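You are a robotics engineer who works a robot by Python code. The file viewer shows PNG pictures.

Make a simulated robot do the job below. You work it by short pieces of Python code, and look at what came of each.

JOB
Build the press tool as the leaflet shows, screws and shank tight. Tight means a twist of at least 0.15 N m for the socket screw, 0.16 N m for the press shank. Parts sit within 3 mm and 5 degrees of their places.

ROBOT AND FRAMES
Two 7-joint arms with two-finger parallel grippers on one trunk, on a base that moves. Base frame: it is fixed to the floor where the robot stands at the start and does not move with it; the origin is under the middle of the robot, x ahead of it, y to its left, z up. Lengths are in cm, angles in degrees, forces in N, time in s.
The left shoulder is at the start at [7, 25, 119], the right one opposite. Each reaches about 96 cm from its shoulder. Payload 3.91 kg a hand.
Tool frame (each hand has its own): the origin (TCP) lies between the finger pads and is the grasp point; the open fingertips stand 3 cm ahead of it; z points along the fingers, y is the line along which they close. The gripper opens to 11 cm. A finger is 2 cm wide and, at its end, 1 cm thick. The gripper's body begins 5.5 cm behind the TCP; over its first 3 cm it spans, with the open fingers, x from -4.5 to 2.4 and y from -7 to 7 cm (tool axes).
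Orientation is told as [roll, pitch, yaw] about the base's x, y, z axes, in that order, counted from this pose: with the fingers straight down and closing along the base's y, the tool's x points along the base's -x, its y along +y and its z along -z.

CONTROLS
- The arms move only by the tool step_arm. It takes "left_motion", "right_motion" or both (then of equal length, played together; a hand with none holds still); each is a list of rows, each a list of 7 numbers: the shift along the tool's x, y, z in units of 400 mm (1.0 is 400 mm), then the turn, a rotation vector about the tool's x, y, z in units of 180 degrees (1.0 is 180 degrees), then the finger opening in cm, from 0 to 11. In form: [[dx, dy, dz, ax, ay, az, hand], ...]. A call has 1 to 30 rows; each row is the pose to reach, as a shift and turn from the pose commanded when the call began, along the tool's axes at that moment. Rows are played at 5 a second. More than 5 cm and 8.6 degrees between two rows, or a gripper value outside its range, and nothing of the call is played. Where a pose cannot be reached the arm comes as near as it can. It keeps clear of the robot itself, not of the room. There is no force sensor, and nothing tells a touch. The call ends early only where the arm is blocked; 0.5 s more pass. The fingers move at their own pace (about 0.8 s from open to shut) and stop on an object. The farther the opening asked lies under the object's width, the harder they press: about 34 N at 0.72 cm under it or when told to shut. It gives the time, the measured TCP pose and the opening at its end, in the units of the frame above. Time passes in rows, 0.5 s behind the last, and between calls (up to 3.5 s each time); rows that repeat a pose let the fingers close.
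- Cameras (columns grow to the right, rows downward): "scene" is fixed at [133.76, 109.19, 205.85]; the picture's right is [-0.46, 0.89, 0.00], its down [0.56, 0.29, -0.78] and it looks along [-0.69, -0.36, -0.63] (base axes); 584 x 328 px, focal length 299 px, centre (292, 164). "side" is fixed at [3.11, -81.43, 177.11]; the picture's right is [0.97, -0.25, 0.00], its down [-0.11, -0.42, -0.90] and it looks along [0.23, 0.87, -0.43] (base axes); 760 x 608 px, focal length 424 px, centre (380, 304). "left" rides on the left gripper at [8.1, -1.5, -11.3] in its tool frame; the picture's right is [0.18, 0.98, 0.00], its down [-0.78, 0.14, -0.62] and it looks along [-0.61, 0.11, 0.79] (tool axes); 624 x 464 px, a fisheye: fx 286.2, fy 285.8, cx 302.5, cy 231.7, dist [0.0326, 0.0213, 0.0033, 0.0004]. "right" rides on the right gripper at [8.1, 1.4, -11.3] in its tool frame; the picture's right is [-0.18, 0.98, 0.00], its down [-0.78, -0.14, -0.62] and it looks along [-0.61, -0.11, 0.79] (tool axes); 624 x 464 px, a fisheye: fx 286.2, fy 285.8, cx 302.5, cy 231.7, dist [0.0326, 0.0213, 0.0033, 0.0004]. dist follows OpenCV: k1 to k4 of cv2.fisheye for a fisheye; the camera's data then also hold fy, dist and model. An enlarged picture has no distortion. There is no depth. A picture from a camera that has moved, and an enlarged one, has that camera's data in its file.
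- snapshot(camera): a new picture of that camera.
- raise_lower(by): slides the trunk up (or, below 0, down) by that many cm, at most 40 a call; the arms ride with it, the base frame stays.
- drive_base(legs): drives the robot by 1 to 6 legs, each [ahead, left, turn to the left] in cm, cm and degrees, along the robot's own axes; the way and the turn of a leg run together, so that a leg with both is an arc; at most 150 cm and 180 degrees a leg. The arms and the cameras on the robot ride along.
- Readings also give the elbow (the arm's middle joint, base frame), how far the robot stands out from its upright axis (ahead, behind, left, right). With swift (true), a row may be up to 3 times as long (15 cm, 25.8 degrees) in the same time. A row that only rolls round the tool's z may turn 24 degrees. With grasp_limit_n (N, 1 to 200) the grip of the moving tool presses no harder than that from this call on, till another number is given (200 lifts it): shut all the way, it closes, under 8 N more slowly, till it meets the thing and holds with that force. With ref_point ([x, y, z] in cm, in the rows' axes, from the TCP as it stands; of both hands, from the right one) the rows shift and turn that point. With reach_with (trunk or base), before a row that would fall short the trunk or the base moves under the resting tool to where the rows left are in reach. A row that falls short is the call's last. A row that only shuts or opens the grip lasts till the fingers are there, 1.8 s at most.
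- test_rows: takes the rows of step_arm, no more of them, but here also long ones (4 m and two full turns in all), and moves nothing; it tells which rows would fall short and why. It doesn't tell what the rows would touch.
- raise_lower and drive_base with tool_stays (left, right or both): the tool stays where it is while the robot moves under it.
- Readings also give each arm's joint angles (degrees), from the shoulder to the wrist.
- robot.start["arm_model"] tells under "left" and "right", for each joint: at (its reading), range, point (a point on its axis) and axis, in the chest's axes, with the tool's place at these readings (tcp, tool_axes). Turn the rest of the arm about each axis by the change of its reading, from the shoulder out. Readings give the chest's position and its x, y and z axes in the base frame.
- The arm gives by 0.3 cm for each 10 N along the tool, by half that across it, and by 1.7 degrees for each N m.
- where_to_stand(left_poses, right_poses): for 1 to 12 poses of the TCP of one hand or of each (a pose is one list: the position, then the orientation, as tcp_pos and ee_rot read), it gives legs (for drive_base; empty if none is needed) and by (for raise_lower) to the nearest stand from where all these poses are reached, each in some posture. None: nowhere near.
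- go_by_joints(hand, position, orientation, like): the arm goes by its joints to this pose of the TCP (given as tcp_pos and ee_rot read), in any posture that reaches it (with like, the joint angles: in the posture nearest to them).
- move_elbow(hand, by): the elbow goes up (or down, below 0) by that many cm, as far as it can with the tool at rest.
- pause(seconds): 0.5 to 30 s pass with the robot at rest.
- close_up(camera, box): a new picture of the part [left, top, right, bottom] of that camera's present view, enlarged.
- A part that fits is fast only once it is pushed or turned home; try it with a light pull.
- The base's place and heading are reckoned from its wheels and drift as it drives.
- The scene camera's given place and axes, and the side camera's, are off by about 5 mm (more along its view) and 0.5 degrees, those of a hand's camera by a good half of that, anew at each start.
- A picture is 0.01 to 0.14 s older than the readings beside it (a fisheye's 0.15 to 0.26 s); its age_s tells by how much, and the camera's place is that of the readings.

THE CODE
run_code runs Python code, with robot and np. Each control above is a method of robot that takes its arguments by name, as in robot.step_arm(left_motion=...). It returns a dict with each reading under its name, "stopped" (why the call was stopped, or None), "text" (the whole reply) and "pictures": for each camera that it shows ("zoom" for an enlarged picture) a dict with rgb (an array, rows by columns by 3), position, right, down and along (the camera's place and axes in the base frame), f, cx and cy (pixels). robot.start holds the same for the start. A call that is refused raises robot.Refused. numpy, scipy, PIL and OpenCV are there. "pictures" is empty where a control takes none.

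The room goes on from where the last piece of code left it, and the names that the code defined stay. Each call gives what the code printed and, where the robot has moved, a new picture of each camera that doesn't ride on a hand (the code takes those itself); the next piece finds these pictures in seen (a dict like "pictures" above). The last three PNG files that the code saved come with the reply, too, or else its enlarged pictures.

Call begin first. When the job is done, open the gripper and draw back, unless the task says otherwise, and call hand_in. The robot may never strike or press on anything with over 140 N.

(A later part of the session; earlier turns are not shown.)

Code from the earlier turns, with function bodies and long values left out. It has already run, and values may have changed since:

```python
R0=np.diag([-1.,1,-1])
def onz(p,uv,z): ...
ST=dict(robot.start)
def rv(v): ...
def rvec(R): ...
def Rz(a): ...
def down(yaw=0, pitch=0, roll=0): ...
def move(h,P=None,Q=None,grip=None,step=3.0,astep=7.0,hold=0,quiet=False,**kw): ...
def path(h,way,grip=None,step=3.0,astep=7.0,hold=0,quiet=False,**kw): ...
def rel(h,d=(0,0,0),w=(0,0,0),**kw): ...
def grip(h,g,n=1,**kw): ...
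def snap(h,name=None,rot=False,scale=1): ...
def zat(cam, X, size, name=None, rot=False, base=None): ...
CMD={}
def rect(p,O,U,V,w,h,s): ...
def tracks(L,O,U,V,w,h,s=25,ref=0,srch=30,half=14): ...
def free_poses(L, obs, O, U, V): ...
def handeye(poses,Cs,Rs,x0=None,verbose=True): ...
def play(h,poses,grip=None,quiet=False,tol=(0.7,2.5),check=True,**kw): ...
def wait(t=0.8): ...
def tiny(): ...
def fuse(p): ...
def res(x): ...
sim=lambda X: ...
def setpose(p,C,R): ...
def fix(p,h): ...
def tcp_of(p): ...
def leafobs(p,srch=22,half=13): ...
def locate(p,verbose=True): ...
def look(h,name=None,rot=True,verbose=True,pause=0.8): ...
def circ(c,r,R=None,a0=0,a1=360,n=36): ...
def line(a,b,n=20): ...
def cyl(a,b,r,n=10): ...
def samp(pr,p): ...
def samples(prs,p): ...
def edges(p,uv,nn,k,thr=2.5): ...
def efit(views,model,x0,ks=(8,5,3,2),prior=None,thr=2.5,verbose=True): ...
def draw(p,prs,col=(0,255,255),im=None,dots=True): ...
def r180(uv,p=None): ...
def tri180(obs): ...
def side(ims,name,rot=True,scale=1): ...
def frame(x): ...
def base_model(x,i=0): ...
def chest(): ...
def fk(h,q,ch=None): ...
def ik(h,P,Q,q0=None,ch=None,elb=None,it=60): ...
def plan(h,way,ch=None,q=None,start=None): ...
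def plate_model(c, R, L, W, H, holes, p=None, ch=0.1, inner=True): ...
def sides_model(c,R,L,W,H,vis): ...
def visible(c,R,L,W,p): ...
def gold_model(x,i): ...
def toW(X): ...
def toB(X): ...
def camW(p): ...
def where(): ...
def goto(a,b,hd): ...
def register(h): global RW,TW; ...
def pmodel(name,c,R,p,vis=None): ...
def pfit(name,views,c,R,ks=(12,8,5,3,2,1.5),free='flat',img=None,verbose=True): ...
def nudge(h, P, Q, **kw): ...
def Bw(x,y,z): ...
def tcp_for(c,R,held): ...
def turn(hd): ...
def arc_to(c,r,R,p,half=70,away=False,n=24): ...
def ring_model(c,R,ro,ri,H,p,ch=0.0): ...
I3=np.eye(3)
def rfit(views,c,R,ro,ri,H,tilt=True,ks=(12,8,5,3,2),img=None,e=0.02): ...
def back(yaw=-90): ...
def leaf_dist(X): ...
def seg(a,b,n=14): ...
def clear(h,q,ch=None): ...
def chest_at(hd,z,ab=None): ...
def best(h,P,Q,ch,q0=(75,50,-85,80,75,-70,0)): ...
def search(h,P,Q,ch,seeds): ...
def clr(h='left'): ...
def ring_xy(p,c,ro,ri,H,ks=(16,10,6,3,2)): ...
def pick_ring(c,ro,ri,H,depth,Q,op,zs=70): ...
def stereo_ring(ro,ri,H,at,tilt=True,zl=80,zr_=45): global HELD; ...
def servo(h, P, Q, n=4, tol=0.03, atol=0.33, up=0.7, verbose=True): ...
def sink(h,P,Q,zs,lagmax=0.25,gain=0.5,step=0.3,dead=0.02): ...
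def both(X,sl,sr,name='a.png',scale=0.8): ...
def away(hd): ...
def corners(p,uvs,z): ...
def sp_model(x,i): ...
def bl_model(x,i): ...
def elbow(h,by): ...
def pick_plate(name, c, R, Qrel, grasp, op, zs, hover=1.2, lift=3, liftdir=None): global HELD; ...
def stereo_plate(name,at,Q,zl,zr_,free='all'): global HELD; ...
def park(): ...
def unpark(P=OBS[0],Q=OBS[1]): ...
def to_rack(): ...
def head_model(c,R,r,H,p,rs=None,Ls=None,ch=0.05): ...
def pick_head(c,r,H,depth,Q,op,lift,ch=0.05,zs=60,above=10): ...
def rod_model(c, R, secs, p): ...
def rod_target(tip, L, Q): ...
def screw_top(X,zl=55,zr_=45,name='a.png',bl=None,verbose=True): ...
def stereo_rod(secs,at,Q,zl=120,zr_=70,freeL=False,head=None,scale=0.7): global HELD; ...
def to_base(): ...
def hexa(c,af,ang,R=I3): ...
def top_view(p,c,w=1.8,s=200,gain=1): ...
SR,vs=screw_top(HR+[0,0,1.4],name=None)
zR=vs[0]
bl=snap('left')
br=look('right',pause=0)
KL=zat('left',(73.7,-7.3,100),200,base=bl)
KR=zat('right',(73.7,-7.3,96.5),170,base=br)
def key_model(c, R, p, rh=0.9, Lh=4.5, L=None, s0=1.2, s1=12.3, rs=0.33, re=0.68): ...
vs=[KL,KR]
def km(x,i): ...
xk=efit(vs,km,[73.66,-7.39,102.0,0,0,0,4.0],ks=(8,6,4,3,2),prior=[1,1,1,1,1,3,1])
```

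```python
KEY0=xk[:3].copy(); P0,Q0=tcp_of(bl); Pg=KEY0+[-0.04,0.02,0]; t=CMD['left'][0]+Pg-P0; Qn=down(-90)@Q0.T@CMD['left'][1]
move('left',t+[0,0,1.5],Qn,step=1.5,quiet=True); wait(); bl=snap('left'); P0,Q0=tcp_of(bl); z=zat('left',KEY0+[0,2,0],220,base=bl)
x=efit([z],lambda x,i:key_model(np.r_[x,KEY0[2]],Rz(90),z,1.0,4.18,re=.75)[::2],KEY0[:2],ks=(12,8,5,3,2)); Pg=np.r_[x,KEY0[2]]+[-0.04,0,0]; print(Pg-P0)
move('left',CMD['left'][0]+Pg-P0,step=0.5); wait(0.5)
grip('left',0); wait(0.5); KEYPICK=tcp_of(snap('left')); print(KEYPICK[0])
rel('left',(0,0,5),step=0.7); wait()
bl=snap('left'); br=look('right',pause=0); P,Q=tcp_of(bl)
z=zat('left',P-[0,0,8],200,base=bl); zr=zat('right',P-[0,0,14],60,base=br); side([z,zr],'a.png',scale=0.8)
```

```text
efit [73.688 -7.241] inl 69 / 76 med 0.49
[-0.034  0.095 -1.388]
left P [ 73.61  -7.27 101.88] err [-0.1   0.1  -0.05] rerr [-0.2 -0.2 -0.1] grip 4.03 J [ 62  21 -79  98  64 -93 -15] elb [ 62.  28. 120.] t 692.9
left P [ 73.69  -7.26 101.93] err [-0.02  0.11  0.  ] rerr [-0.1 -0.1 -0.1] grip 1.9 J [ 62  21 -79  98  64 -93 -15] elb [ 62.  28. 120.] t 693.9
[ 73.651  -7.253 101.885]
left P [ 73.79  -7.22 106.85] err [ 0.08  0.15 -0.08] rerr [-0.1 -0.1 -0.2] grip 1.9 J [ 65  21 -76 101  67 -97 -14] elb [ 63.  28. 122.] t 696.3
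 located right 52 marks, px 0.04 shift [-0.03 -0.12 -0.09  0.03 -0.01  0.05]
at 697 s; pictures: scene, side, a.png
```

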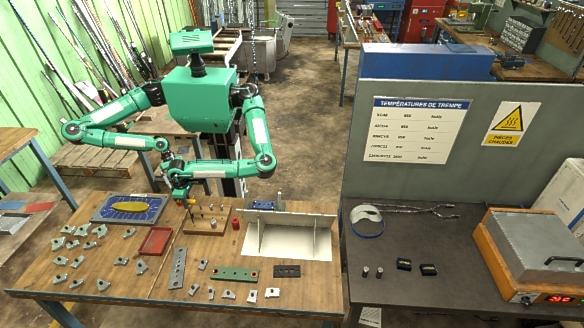

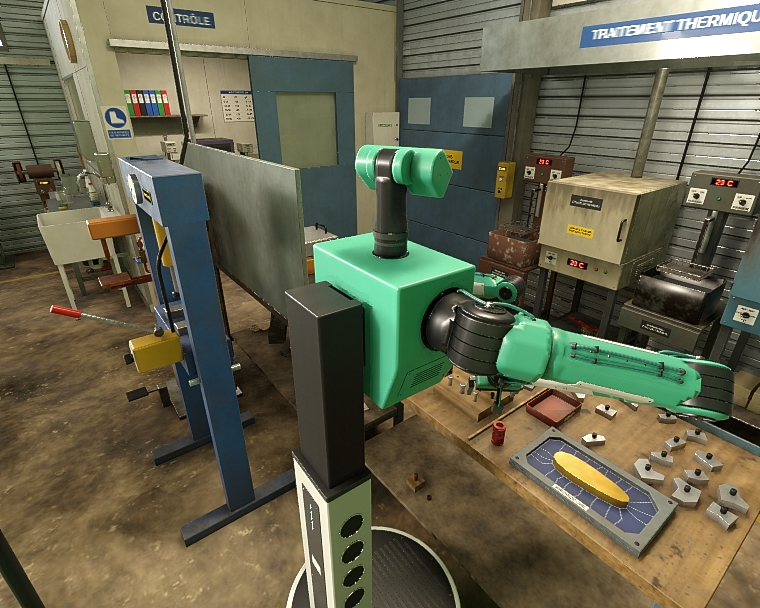

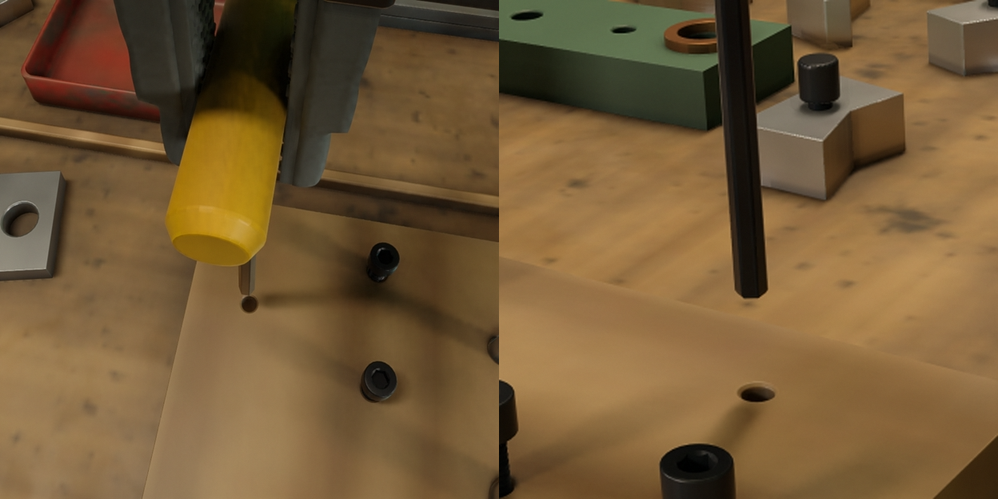

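```python
move('left',(72,-4,122),down(-90),step=2,quiet=True); move('left',(60,24,122),down(-90),step=2,quiet=True); to_base()
move('left',(58.9,25.3,111),down(-90),step=1.5)
bl=look('left'); br=look('right',pause=0); P0,Q0=tcp_of(bl)
z=zat('left',P0-[0,0,14.6],55,base=bl); zr=zat('right',P0-[0,0,14.3],45,base=br)
def gam(im,g=0.55): return (255*(np.asarray(im['rgb'] if isinstance(im,dict) else im)/255.)**g).astype(np.uint8)
side([gam(z),gam(zr)],'a.png')
```

```text
right P [ 50.1    7.94 102.19] err [ 0.1  -0.06  0.19] rerr [-0.1  0.1  0.2] grip 11.0 J [  82  -10 -121  122 -154   73  -78] elb [ 65. -26. 131.] t 707.5
left P [ 58.69  25.39 110.91] err [-0.21  0.09 -0.09] rerr [-0.2 -0.   0.2] grip 1.9 J [ 66  80 -79 136  78 -84 -32] elb [ 37.  56. 134.] t 709.6
 located left 268 marks, px 0.03 shift [-0.04 -0.02  0.02 -0.01 -0.03  0.03]
 located right 174 marks, px 0.02 shift [-0.12 -0.   -0.1  -0.1  -0.09  0.02]
at 710 s; pictures: scene, side, a.png
```

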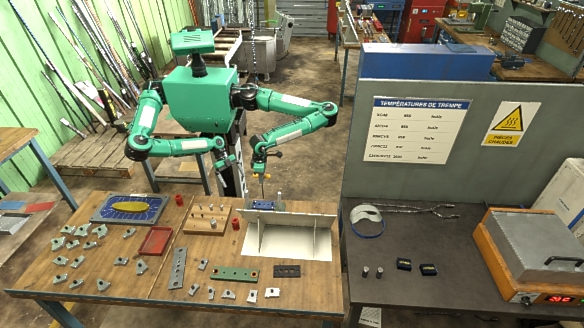

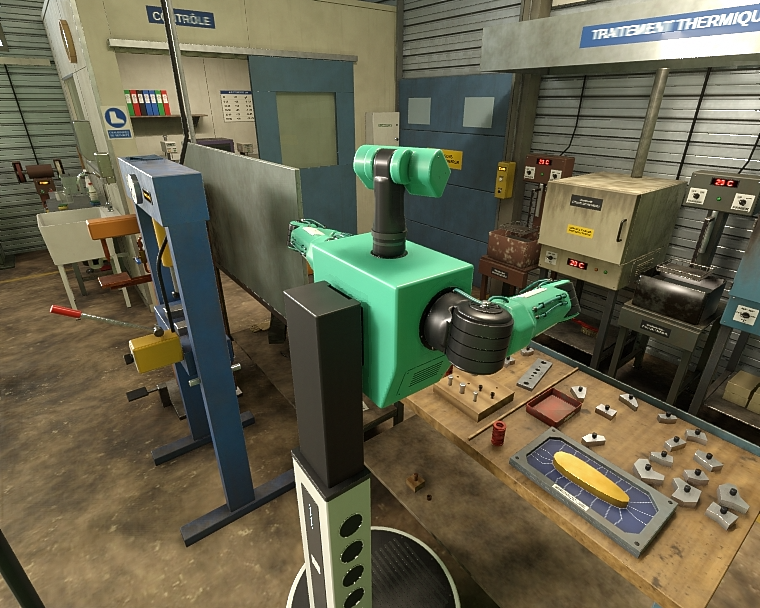

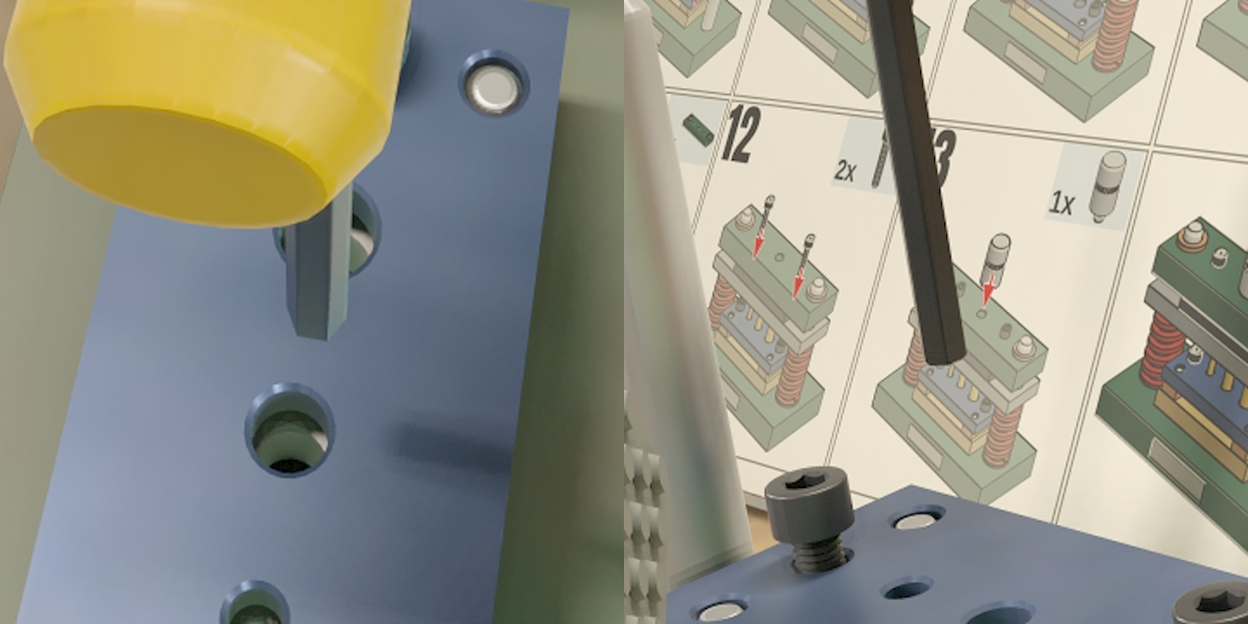

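```python
LIB17=r'''
def hex_tip(tip,R,af,p,up=(0.1,2.0)):
    # R: tool axes (z toward the tip); vertices along tool y
    r=af/2/np.cos(np.radians(30)); an=np.radians(90+60*np.arange(6)); V=np.c_[np.cos(an),np.sin(an),0*an]@R.T*r
    v=p['position']-tip; fr=[((V[i]+V[(i+1)%6])/2)@(v-(V[i]+V[(i+1)%6])/2)>0 for i in range(6)]
    return V,fr
def key_tip(bl,br,guess,name='b.png',zr_=45,af=0.58,up=2.0,ks=(16,10,6,3,2),useleft=True):
    P0,Q0=tcp_of(bl); g=P0+Q0@guess; vs=[zat('right',g+[0,0,.7],zr_,base=br)]+([zat('left',g+[0,0,.5],55,base=bl)] if useleft else [])
    FR=[hex_tip(g,Q0,af,p)[1] for p in vs]
    def mod(x,i):
        t=P0+Q0@x[:3]; z=t-(P0+Q0@KH); z/=np.linalg.norm(z); V,_=hex_tip(t,Q0,x[3],vs[i]); fr=FR[i]; m=[]
        for k in range(6):
            if fr[k]!=fr[k-1]: m.append(line(t+V[k]-z*0.1,t+V[k]-z*(up if i==0 else 1.6),24))
            if fr[k]: m.append(line(t+V[k]*.85+V[(k+1)%6]*.15,t+V[k]*.15+V[(k+1)%6]*.85,6))
        return m
    x=efit(vs,mod,[*guess,af],ks=ks,prior=[1,1,1,.01] if useleft else [.02,.02,1,.003])
    if name: side([draw(p,mod(x,i),im=gam(p,.7)) for i,p in enumerate(vs)],name,scale=0.6)
    return x[:3]
'''
exec(LIB17); open('lib17.py','w').write(LIB17)
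KH=np.array([-0.13,0.04,0])
print(Q0.T@(tri180([(z,(317,315)),(zr,(322,358))])[0]-P0))
KT=key_tip(bl,br,Q0.T@(tri180([(z,(317,315)),(zr,(322,358))])[0]-P0),name='a.png')
move('left',None,down(90),astep=8); bl=look('left'); br=look('right',pause=0,verbose=False)
KT2=key_tip(bl,br,KT)
```

```text
[ 0.057 -0.032 15.031]
 efit [ 0.1   -0.027 15.032  0.584] inl 92 / 132 med 0.5
left P [ 58.77  25.4  110.99] err [-0.13  0.1  -0.01] rerr [-0.2 -0.1  0. ] grip 1.9 J [ 63  80 -76 136  78 -85 148] elb [ 37.  56. 134.] t 715.7
 located left 215 marks, px 0.03 shift [-0.04 -0.   -0.06 -0.12  0.04  0.04]
 efit [ 0.037 -0.054 15.076  0.537] inl 73 / 132 med 0.44
at 716 s; pictures: scene, side, a.png, b.png
```

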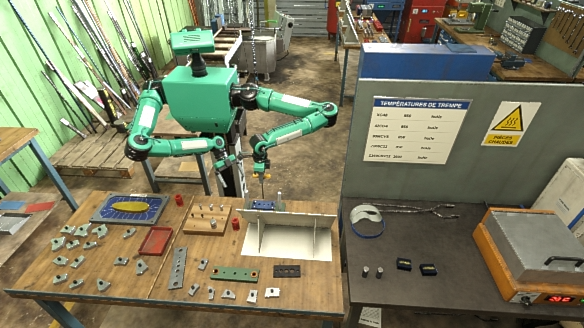

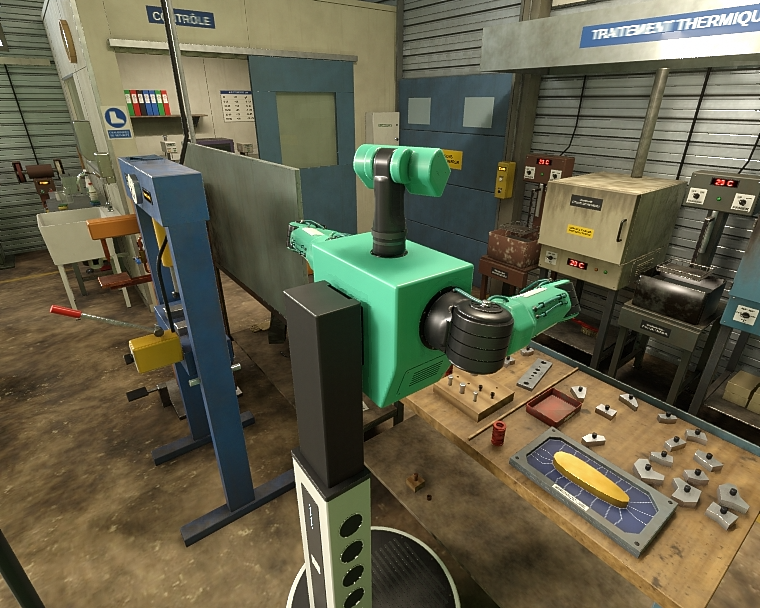

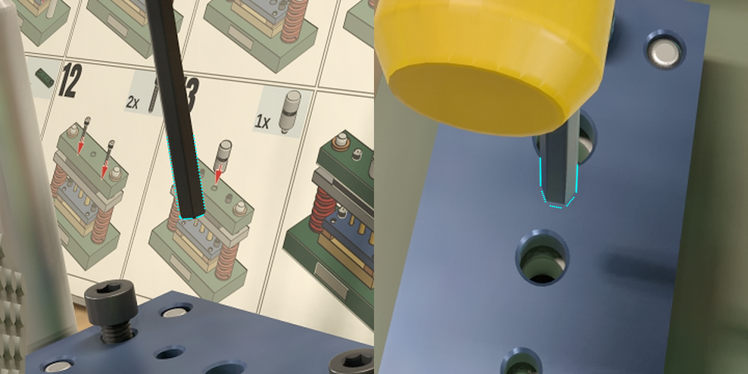

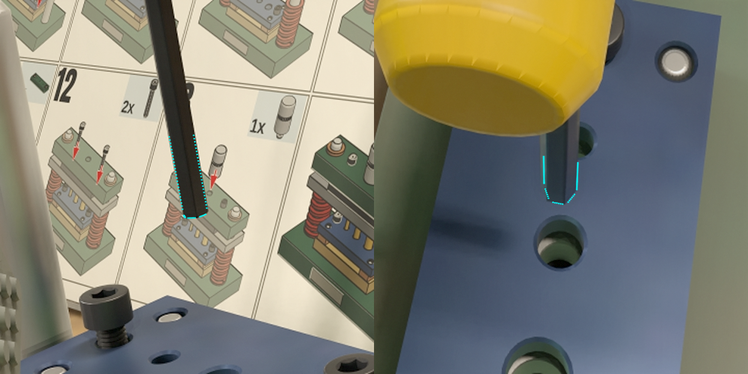

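```python
KT=key_tip(bl,br,np.array([0.05,-0.045,15.06]),af=0.55,ks=(5,3,2),name=None)
def key_pose(tip,yaw): Q=down(yaw); return np.array(tip)-Q@KT,Q
SL=np.array([58.87,29.965,93.04]); SR=np.array([58.83,20.538,93.02])
P,Q=key_pose(SL+[0,0,0.3],90)
move('left',P+[0,0,2],Q,step=1.5,quiet=True); bl=servo('left',P,Q,tol=0.03,n=5)
z,zr=both(SL+[0,0,.2],55,40)
```

```text
efit [ 0.086 -0.029 15.049  0.578] inl 90 / 132 med 0.47
  servo err [-0.009 -0.004 -2.081] [0.19 0.16 0.09]
  servo err [0.048 0.039 0.168] [0.18 0.14 0.08]
  servo err [ 0.001 -0.038 -0.016] [0.18 0.13 0.08]
  servo err [ 0.004  0.029 -0.036] [0.2  0.14 0.1 ]
at 725 s; pictures: scene, side, a.png
```

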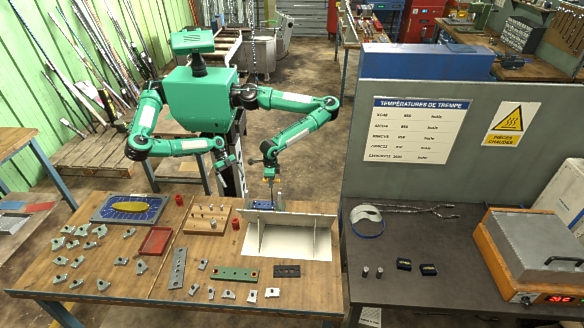

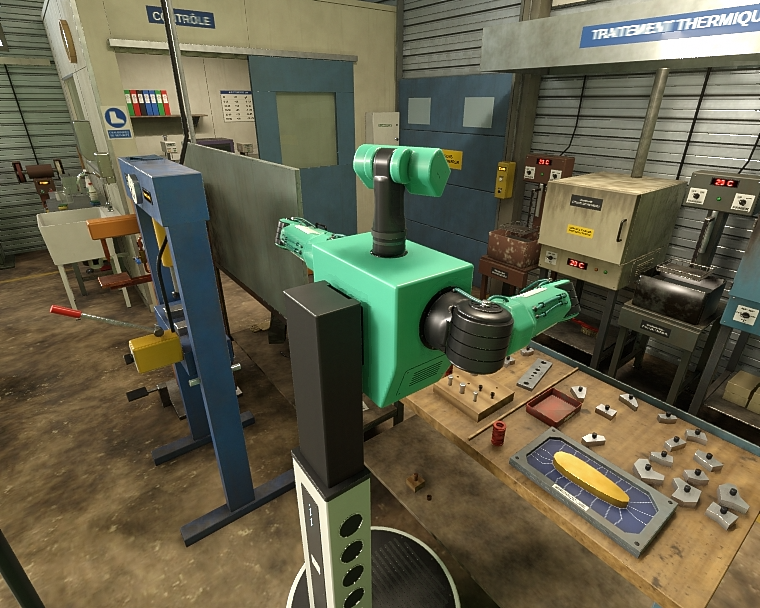

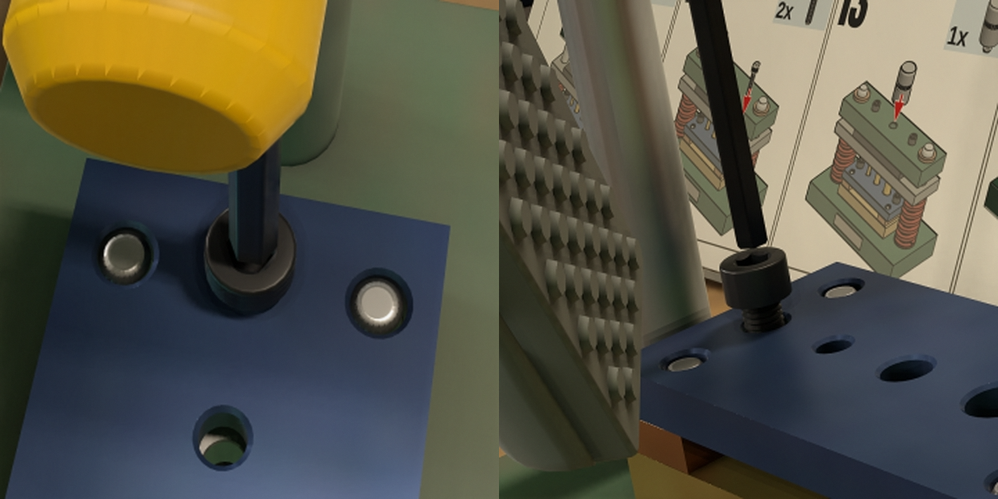

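```python
LIB18=r'''
def tip_now(pt,pause=0.5):
    b=look('left',verbose=False,pause=pause); P0,Q0=tcp_of(b); return P0+Q0@pt,Q0,b
def servo_pt(X,pt,Q,n=4,tol=0.03,up=0.6,verbose=True):
    h='left'
    for i in range(n+1):
        t0,Q0,b=tip_now(pt); e=np.array(X)-t0; w=rvec(Q@Q0.T)
        if verbose: print('  tip err',e.round(3),w.round(2))
        if (abs(e[:2]).max()<tol and abs(e[2])<0.1 and abs(w).max()<0.45) or i==n: break
        w=np.where(abs(w)>0.35,w*0.7,0); R=rv(w)@CMD[h][1]
        t=CMD[h][0]+e*np.where(abs(e)>0.15,1,0.7)-(R-CMD[h][1])@pt
        if e[2]<-up: path(h,[(t+[0,0,-e[2]*0.8],R),(t,R)],step=0.7,quiet=True)
        else: path(h,[(t+[0,0,up],R),(t,R)],step=0.4,quiet=True)
    return b
def sink_pt(X,pt,zs,lagmax=0.15,gain=0.5,step=0.25,verbose=True):
    h='left'; t0,Q0,b=tip_now(pt); off=CMD[h][0][2]-t0[2]
    for z in zs:
        e=np.array(X)-t0; e=np.clip(np.where(abs(e)>0.02,e*gain,0),-0.04,0.04); t=CMD[h][0]+e; t[2]=z+off
        move(h,t,step=step,quiet=True); t0,Q0,b=tip_now(pt)
        if verbose: print('  z %.2f at %.2f lag %.2f xy'%(z,t0[2],t0[2]-z),(t0-X)[:2].round(3),'grip',ST['left_grip_width'])
        if t0[2]-z>lagmax: break
    return t0,t0[2]-z,b
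'''
exec(LIB18); open('lib18.py','w').write(LIB18)
KT=np.array([0.08,-0.032,15.05])
servo_pt(SL+[0,0,0.25],KT,down(90))
t0,lag,bl=sink_pt(SL,KT,SL[2]-np.array([0.05,0.22,0.38,0.52,0.65]))
z,zr=both(SL,55,40,scale=0.7)
```

```text
tip err [-0.035  0.071 -0.087] [0.2  0.14 0.09]
  tip err [-0.018 -0.001  0.019] [0.19 0.15 0.09]
  z 92.99 at 93.01 lag 0.02 xy [ 0.016 -0.06 ] grip 1.9
  z 92.82 at 92.96 lag 0.14 xy [-0.006 -0.031] grip 1.9
  z 92.66 at 92.95 lag 0.29 xy [-0.002 -0.025] grip 1.9
at 731 s; pictures: scene, side, a.png
```

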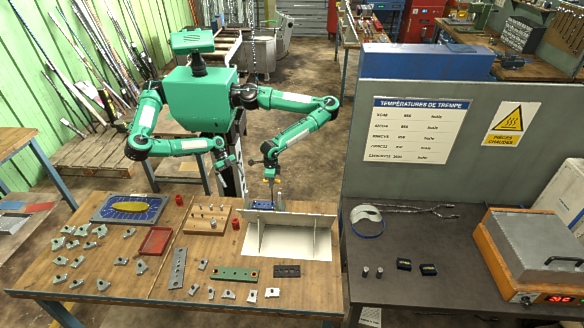

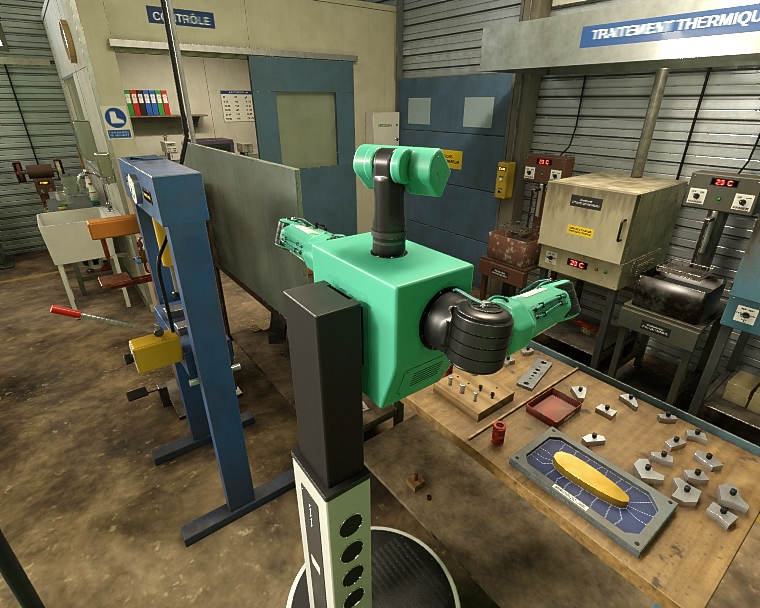

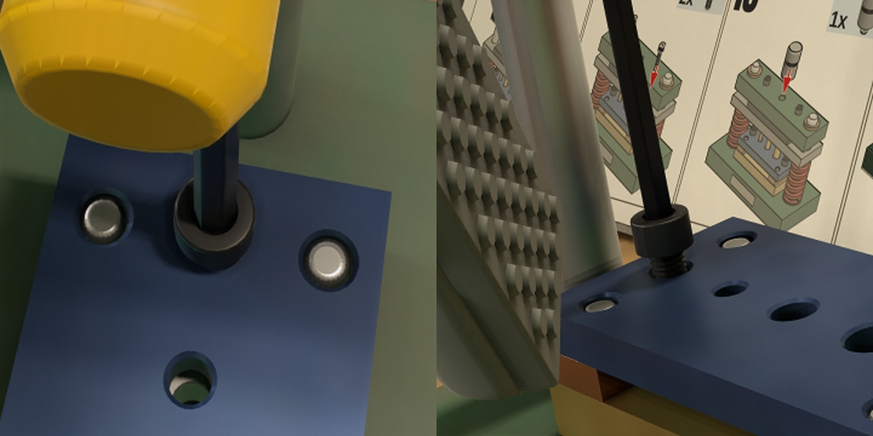

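```python
def spin_rows(deg,dz=0.0,step=8.0,pt=None):
    pt=KT if pt is None else pt
    P,Q=CMD['left']; X=P+Q@pt; n=max(1,int(np.ceil(abs(deg)/step))); o=[]
    for i in range(1,n+1):
        Qi=Rz(deg*i/n)@Q; o.append((X+[0,0,dz*i/n]-Qi@pt,Qi))
    return o
def spin(deg,dz=0.0,step=8.0,**kw): play('left',spin_rows(deg,dz,step),quiet=True,**kw)
def yaw_of(Q): return rvec(Q@R0.T)[2]
for d in (-3,-4,10,4,-7):
    spin(d,step=2); t0,Q0,b=tip_now(KT); print(d,'yaw %.1f'%yaw_of(Q0),(t0-SL).round(3))
    if t0[2]<SL[2]-0.22: break
z,zr=both(SL,55,40,scale=0.7)
```

```text
-3 yaw 86.9 [ 0.021 -0.02  -0.089]
-4 yaw 83.0 [ 0.02  -0.014 -0.099]
10 yaw 93.2 [ 0.001  0.032 -0.093]
4 yaw 97.0 [ 0.006  0.036 -0.094]
-7 yaw 90.2 [ 0.009  0.033 -0.097]
at 739 s; pictures: scene, side, a.png
```

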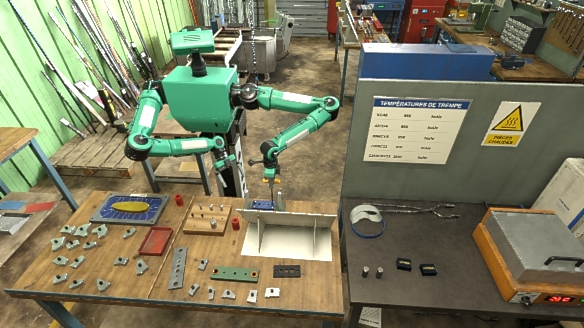

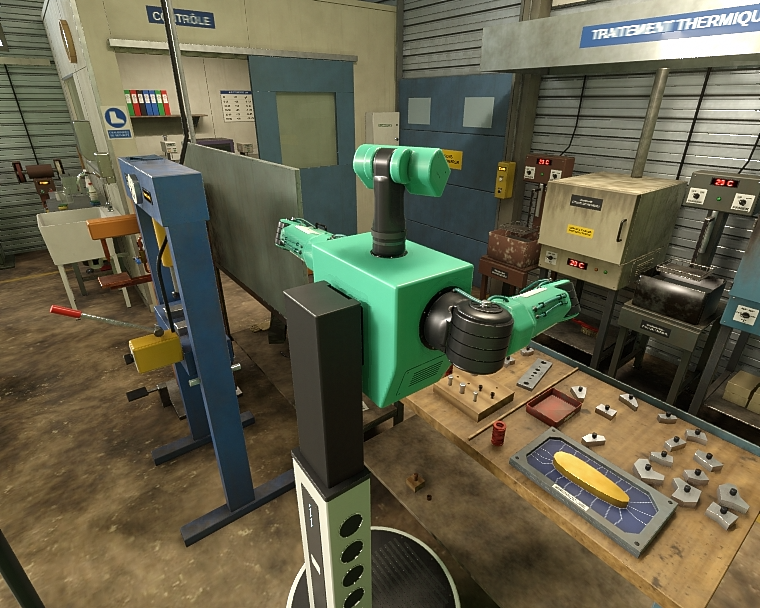

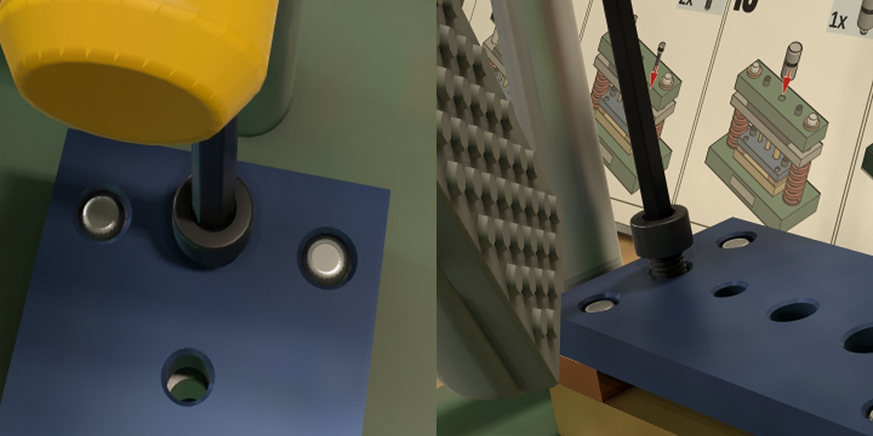

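```python
for i in range(9):
    spin(-7,step=3.5); t0,Q0,b=tip_now(KT); print('yaw %.1f'%yaw_of(Q0),(t0-SL).round(3),'cmd yaw %.1f'%yaw_of(CMD['left'][1]),ST['left_grip_width'])
    if t0[2]<SL[2]-0.22: break
z,zr=both(SL,55,30,scale=0.7); side([gam(z),gam(zr)],'a.png')
```

```text
yaw 83.2 [ 0.013  0.035 -0.101] cmd yaw 83.0 1.9
yaw 76.2 [ 0.019  0.033 -0.107] cmd yaw 76.0 1.9
yaw 69.2 [ 0.034  0.035 -0.131] cmd yaw 69.0 1.9
yaw 62.2 [ 0.026  0.028 -0.304] cmd yaw 62.0 1.9
at 744 s; pictures: scene, side, a.png
```

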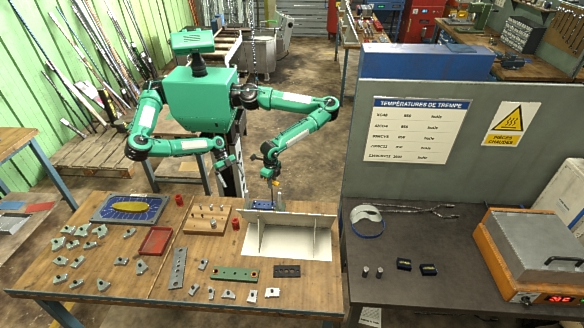

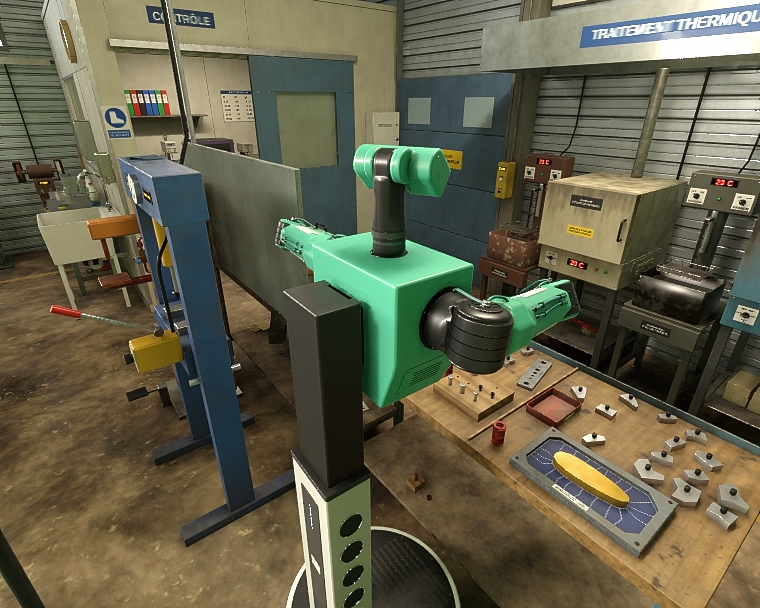

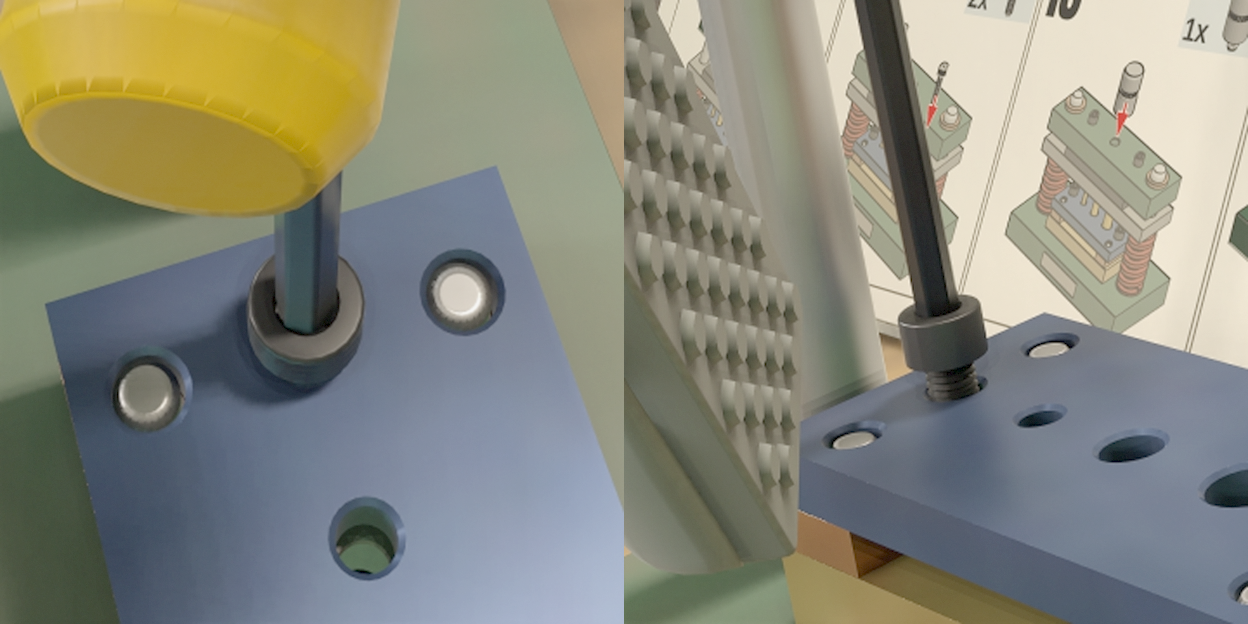

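```python
spin(-2,step=2)
t0,lag,bl=sink_pt(SL,KT,SL[2]-np.array([0.42,0.54,0.66]),lagmax=0.1)
def head_z(X,name=None,size=36):
    br=look('right',pause=0,verbose=False); z=zat('right',X-[0,0,.5],size,base=br)
    def mod(x,i):
        c=np.array([X[0]+x[0],X[1]+x[1],x[2]]); return [arc_to(c-[0,0,.78],.65,I3,z,half=75,n=30),cyl(c-[0,0,.1],c-[0,0,.72],.65,8)]
    x=efit([z],mod,[0,0,X[2]],ks=(9,6,4,2),prior=[.02,.02,1],verbose=False)
    if name: side([draw(z,mod(x,0),im=gam(z,.7))],name,scale=0.6)
    return x[2],z
h0,z0=head_z(SL); print('head',h0)
spin(-120,dz=-0.04); t0,Q0,b=tip_now(KT); h1,z1=head_z(SL,'a.png'); print('yaw %.1f'%yaw_of(Q0),(t0-SL).round(3),'head',h1,ST['left_grip_width'])
```

```text
z 92.62 at 92.60 lag -0.02 xy [0.007 0.042] grip 1.9
  z 92.50 at 92.56 lag 0.06 xy [0.012 0.04 ] grip 1.9
  z 92.38 at 92.56 lag 0.18 xy [0.012 0.041] grip 1.9
head 93.01167718498105
yaw -60.1 [-0.017  0.041 -0.538] head 92.96932857805845 1.9
at 752 s; pictures: scene, side, a.png
```

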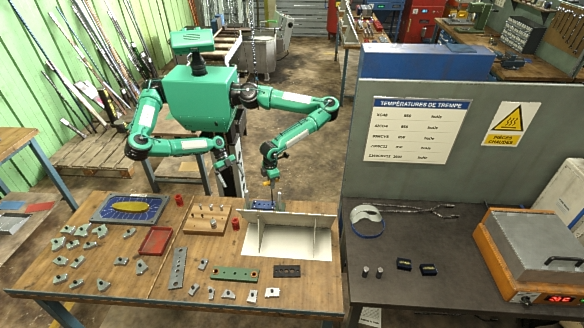

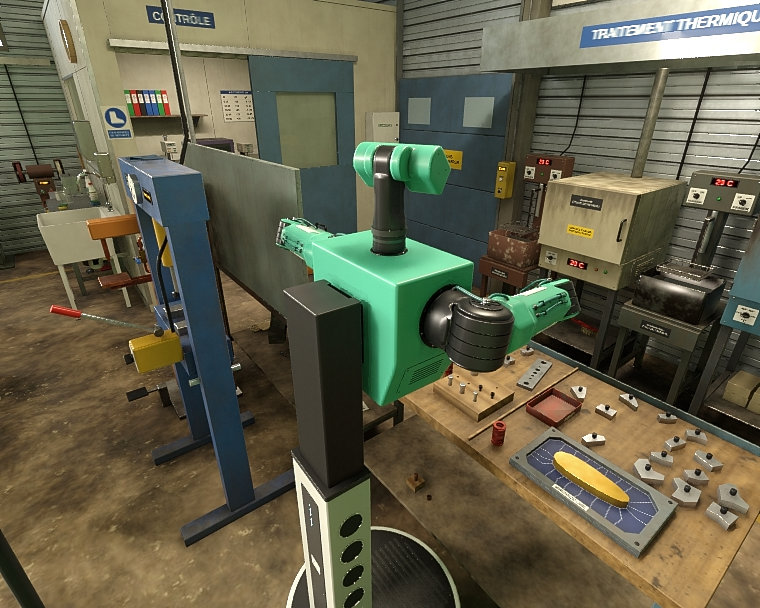

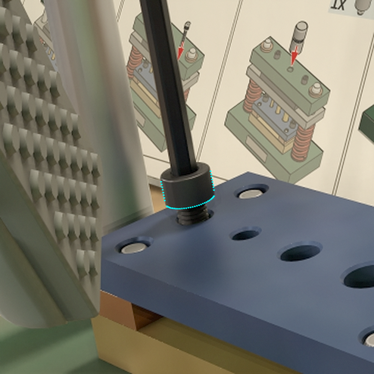

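```python
LIB19=r'''
PITCH=0.125
def swing(deg):
    P,Q=CMD['left']; n=int(np.ceil(abs(deg)/15)); ps=[(P,Q@Rz(-deg*i/n)) for i in range(1,n+1)]
    play('left',ps,quiet=True,check=False)
def engage(S,yaw):
    # S: the head's top centre; returns the hand's yaw when the key is home
    servo_pt(S+[0,0,0.25],KT,down(yaw),verbose=False,n=3,tol=0.035)
    t0,lag,b=sink_pt(S,KT,S[2]-np.array([0.1,0.33]),lagmax=0.3,verbose=False); k=0
    while t0[2]>S[2]-0.2:
        k+=1
        if k>14: raise RuntimeError('key does not enter')
        spin(-5,step=2.5); yaw-=5; t0,Q0,b=tip_now(KT)
    t0,lag,b=sink_pt(S,KT,[S[2]-0.58],verbose=False)
    print('  key in: depth %.2f lag %.2f search %d'%(S[2]-t0[2],lag,k),(t0-S)[:2].round(2),'yaw',yaw)
    if S[2]-t0[2]<0.36: raise RuntimeError('key not deep')
    return yaw
def disengage():
    spin(3,step=3); rel('left',(0,0,1.1),step=0.4,quiet=True)
def run_down(S,yaw,zseat,engaged=True,lo=-208,margin=0.06,hz=None):
    S=np.array(S,float); hz=hz or head_z
    while True:
        if not engaged: yaw=engage(S,yaw)
        left=(S[2]-zseat-margin)/PITCH*360; d=min(left,yaw-lo)
        if d>1: spin(-d,dz=-d/360*PITCH); yaw-=d
        wait(0.5); zexp=S[2]-d/360*PITCH; S[2]=zexp; h,_=hz(S); print(' turned %.0f to yaw %.0f; head %.3f expected %.3f grip %.2f J7 %.0f'%(d,yaw,h,zexp,ST['left_grip_width'],ST['left_joint angles'][6]))
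        if abs(h-zexp)>0.05: raise RuntimeError('head not where expected')
        S[2]=(h+zexp)/2
        if left-d<1 and yaw-lo>200: return S,yaw
        disengage(); back=60*int((97-yaw-3)//60); swing(back); yaw+=3+back; engaged=False
        if left-d<1: return S,engage(S,yaw)
'''
exec(LIB19); open('lib19.py','w').write(LIB19)
SLn,yaw=run_down([*SL[:2],92.97],-60,92.42)
head_z(SLn,'a.png');
```

```text
turned 148 to yaw -208; head 92.919 expected 92.919 grip 1.90 J7 -158
  key in: depth 0.43 lag 0.15 search 0 [ 0.03 -0.01] yaw 95
 turned 303 to yaw -208; head 92.814 expected 92.814 grip 1.90 J7 -158
  key in: depth 0.45 lag 0.13 search 0 [-0.02  0.05] yaw 95
 turned 303 to yaw -208; head 92.709 expected 92.709 grip 1.90 J7 -158
  key in: depth 0.45 lag 0.13 search 0 [0.01 0.02] yaw 95
 turned 303 to yaw -208; head 92.604 expected 92.603 grip 1.90 J7 -158
  key in: depth 0.45 lag 0.13 search 0 [ 0.03 -0.  ] yaw 95
 turned 303 to yaw -208; head 92.497 expected 92.498 grip 1.90 J7 -158
  key in: depth 0.46 lag 0.12 search 0 [0.01 0.05] yaw 95
 turned 51 to yaw 44; head 92.479 expected 92.480 grip 1.90 J7 94
at 870 s; pictures: scene, side, a.png
```

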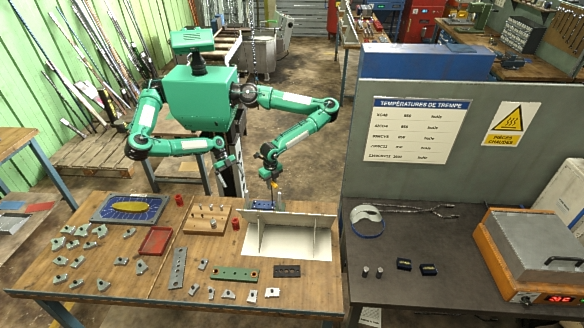

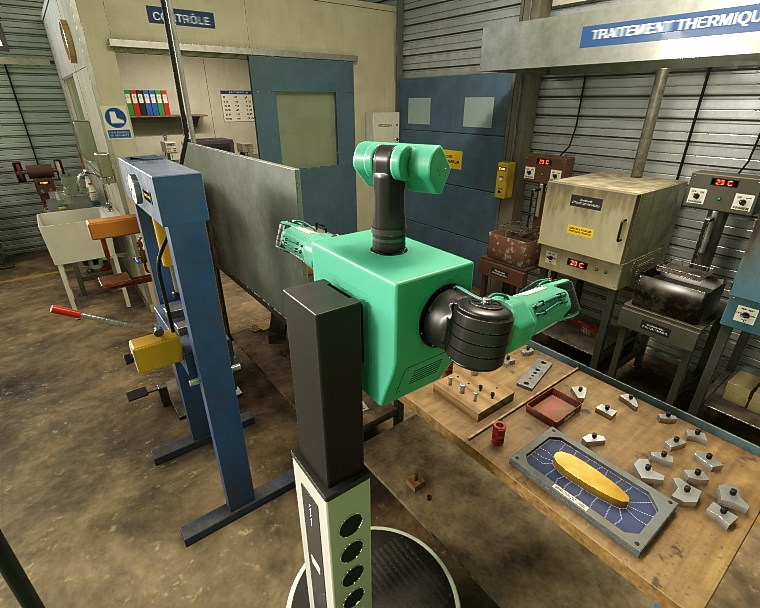

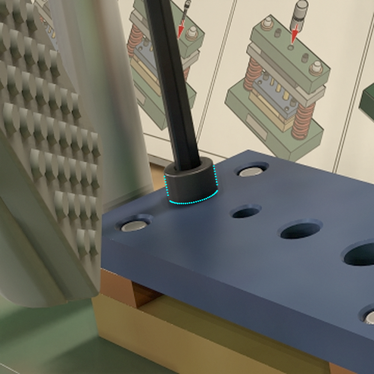

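```python
LIB20=r'''
def handle_angle(b):
    P0,Q0=tcp_of(b); z=zat('left',P0+Q0@[3,0,0],130,base=b)
    def mod(x,i):
        R=Q0@Rz(x[0]); c=P0+Q0@[KH[0]+x[2],0.04+x[3],KH[2]]
        return [cyl(c+R[:,0]*1.3,c+R[:,0]*3.6,x[1],20),circ(c+R[:,0]*4.2,0.75,R[:,[1,2,0]])]
    x=efit([z],mod,[HA[0],1.0,HA[1],0],ks=(14,8,4,2),prior=[10,.05,.5,.0005],verbose=False); HA[:]=x[0],x[2]
    return x[0]
def twist_state():
    b=look('left',verbose=False,pause=0.6); P0,Q0=tcp_of(b)
    return rvec(Q0@CMD['left'][1].T)[2],handle_angle(b),ST['left_grip_width'],b
def tighten(S,yaw,base=None,goal=0.6,step=6,lo=-210,n=60,hz=None):
    hz=hz or head_z; l0,a0,g0,b=twist_state(); base=base or (l0,a0,g0)
    for i in range(n):
        if yaw-step<lo: print('out of travel'); break
        spin(-step,dz=-step/360*PITCH,step=step/2); yaw-=step
        l,a,g,b=twist_state(); loaded=l-base[0]>0.12 or abs(a-base[1])>0.25
        if loaded or i%5==0: print('  yaw %.0f wrist %.2f handle %.2f grip %.2f head %.3f'%(yaw,l-base[0],a-base[1],g,hz(S)[0]))
        if l-base[0]>goal or abs(a-base[1])>3 or g-base[2]>0.12: break
        if loaded: step=2
    return yaw,base
'''
exec(LIB20); open('lib20.py','w').write(LIB20)
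HA=[0.,0.]
print(twist_state()[:3])
yaw,TB=tighten(SLn,yaw,goal=0.45)
tiny()
```

```text
(np.float64(-0.1486560099765036), np.float64(0.8449069460606444), 1.9)
  yaw 38 wrist -0.14 handle -0.01 grip 1.90 head 92.477
  yaw 32 wrist 0.21 handle -0.02 grip 1.90 head 92.443
  yaw 30 wrist 0.16 handle -0.03 grip 1.90 head 92.444
  yaw 28 wrist 0.34 handle -0.04 grip 1.90 head 92.442
  yaw 24 wrist 0.04 handle -0.04 grip 1.90 head 92.476
  yaw 22 wrist 0.26 handle -0.03 grip 1.90 head 92.469
  yaw 20 wrist 0.22 handle -0.02 grip 1.90 head 92.469
  yaw 18 wrist 0.16 handle -0.02 grip 1.90 head 92.440
  yaw 16 wrist 0.13 handle -0.04 grip 1.90 head 92.441
  yaw 14 wrist 0.08 handle -0.02 grip 1.90 head 92.466
  yaw 12 wrist 0.24 handle -0.05 grip 1.90 head 92.445
  yaw 10 wrist 0.20 handle -0.04 grip 1.90 head 92.465
  yaw 8 wrist 0.15 handle -0.09 grip 1.90 head 92.447
  yaw 6 wrist 0.29 handle -0.11 grip 1.90 head 92.467
  yaw 4 wrist 0.01 handle -0.24 grip 1.90 head 92.468
  yaw 2 wrist 0.22 handle -0.25 grip 1.90 head 92.464
  yaw 0 wrist 0.22 handle -0.19 grip 1.90 head 92.467
  yaw -2 wrist 0.21 handle -0.23 grip 1.90 head 92.461
  yaw -4 wrist 0.15 handle -0.22 grip 1.90 head 92.467
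  yaw -6 wrist 0.17 handle -0.21 grip 1.90 head 92.460
  yaw -8 wrist 0.19 handle -0.23 grip 1.90 head 92.464
  yaw -10 wrist 0.21 handle -0.23 grip 1.90 head 92.463
  yaw -12 wrist 0.22 handle -0.27 grip 1.90 head 92.461
  yaw -14 wrist 0.16 handle -0.29 grip 1.90 head 92.465
  yaw -16 wrist 0.10 handle -0.24 grip 1.90 head 92.462
  yaw -18 wrist -0.11 handle -0.27 grip 1.90 head 92.459
  yaw -20 wrist 0.08 handle -0.35 grip 1.90 head 92.460
  yaw -22 wrist -0.05 handle -0.31 grip 1.90 head 92.459
  yaw -24 wrist 0.14 handle -0.31 grip 1.90 head 92.460
  yaw -26 wrist 0.09 handle -0.23 grip 1.90 head 92.458
  yaw -28 wrist 0.27 handle -0.24 grip 1.90 head 92.459
  yaw -32 wrist 0.08 handle -0.25 grip 1.90 head 92.455
  yaw -34 wrist 0.21 handle -0.24 grip 1.90 head 92.455
  yaw -36 wrist 0.12 handle -0.23 grip 1.90 head 92.456
  yaw -42 wrist 0.19 handle -0.23 grip 1.90 head 92.455
  yaw -44 wrist 0.10 handle -0.26 grip 1.90 head 92.454
  yaw -46 wrist 0.25 handle -0.27 grip 1.90 head 92.453
  yaw -48 wrist 0.20 handle -0.25 grip 1.90 head 92.453
  yaw -52 wrist 0.07 handle -0.27 grip 1.90 head 92.451
  yaw -54 wrist 0.21 handle -0.26 grip 1.90 head 92.452
  yaw -56 wrist 0.09 handle -0.29 grip 1.90 head 92.448
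  yaw -58 wrist 0.25 handle -0.27 grip 1.90 head 92.449
  yaw -60 wrist 0.18 handle -0.24 grip 1.90 head 92.450
  yaw -62 wrist 0.15 handle -0.23 grip 1.90 head 92.447
  yaw -64 wrist 0.31 handle -0.22 grip 1.90 head 92.448
  yaw -66 wrist 0.24 handle -0.21 grip 1.90 head 92.446
  yaw -68 wrist 0.20 handle -0.21 grip 1.90 head 92.447
  yaw -70 wrist 0.37 handle -0.51 grip 1.90 head 92.447
  yaw -72 wrist 0.15 handle -0.54 grip 1.90 head 92.449
  yaw -74 wrist 0.37 handle -0.54 grip 1.90 head 92.448
  yaw -76 wrist 0.01 handle -0.32 grip 1.90 head 92.444
  yaw -78 wrist 0.24 handle -0.52 grip 1.90 head 92.444
  yaw -80 wrist 0.20 handle -0.33 grip 1.90 head 92.442
  yaw -82 wrist 0.39 handle -0.33 grip 1.90 head 92.443
  yaw -84 wrist -0.08 handle -0.34 grip 1.90 head 92.445
at 949 s; pictures: scene, side, a.png
```

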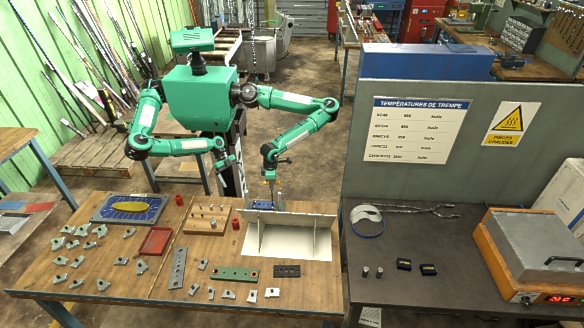

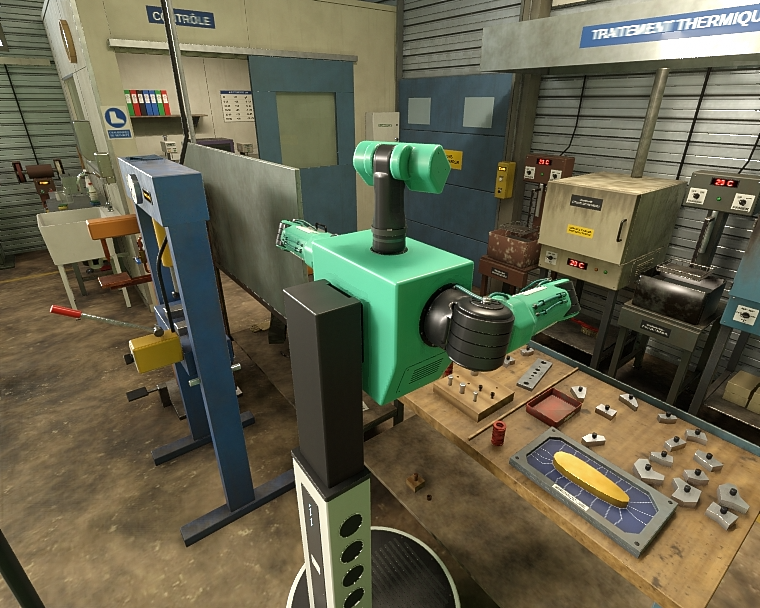

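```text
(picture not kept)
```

```python
LIB21=r'''
def tighten(S,yaw,base=None,goal=0.75,step=4,lo=-212,n=70,hz=None,amax=2.5):
    hz=hz or head_z; l0,a0,g0,b=twist_state(); base=base or (l0,a0,g0); st=step
    for i in range(n):
        if yaw-st<lo: print('out of travel'); return yaw,False
        spin(-st,dz=-st/360*PITCH,step=st/2); yaw-=st
        l,a,g,b=twist_state(); loaded=l-base[0]>0.32 or abs(a-base[1])>0.6
        if loaded or i%8==0: print('  yaw %.1f wrist %.2f handle %.2f grip %.2f head %.3f'%(yaw,l-base[0],a-base[1],g,hz(S)[0]))
        if l-base[0]>goal or abs(a-base[1])>amax or g-base[2]>0.12: return yaw,True
        st=1.5 if loaded else step
    return yaw,False
'''
exec(LIB21); open('lib21.py','w').write(LIB21)
TB=(0.03,0.6,1.9); SLn[2]=92.44
yaw,ok=tighten(SLn,yaw,TB); tiny()
```

```text
yaw -88.0 wrist 0.00 handle -0.14 grip 1.90 head 92.441
  yaw -120.0 wrist -0.14 handle -0.08 grip 1.90 head 92.432
  yaw -152.0 wrist -0.01 handle -0.05 grip 1.90 head 92.429
  yaw -184.0 wrist 0.20 handle -0.06 grip 1.90 head 92.423
out of travel
at 991 s; pictures: scene, side, a.png
```

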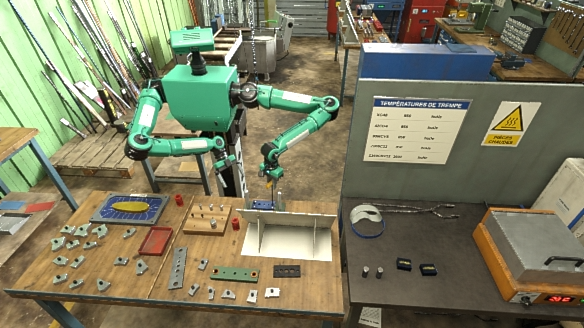

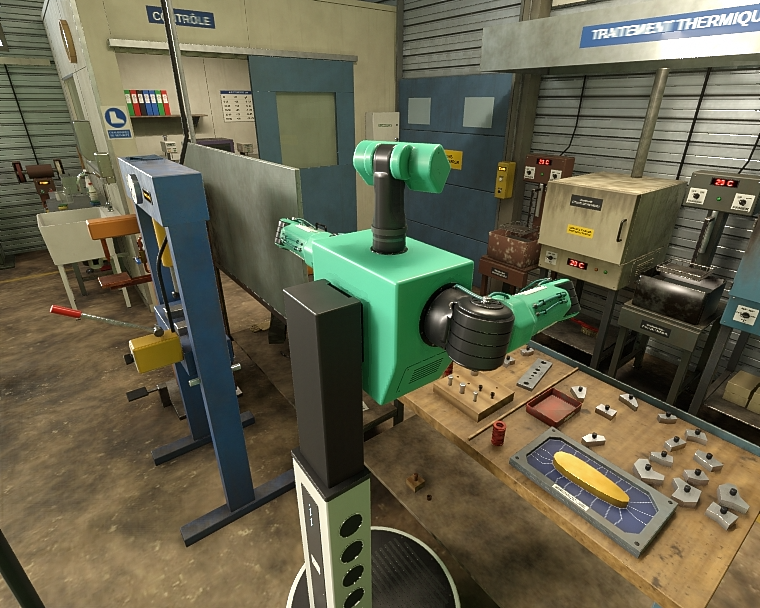

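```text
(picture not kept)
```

```python
print(yaw); SLn[2]=92.40
disengage(); swing(300); yaw=engage(SLn,yaw+303)
h,z=head_z(SLn,size=22); side([gam(z,.6)],'a.png',scale=0.7)
yaw,ok=tighten(SLn,yaw,TB,n=40); print(yaw,ok)
```

```text
-211.96219115870298
Traceback (most recent call last):
  File "code106", line 3, in <module>
    disengage(); swing(300); yaw=engage(SLn,yaw+303)
                                 ~~~~~~^^^^^^^^^^^^^
RuntimeError: key does not enter
at 1019 s; pictures: scene, side, 2855_zoom.png, 2860_zoom.png, 2865_zoom.png
```

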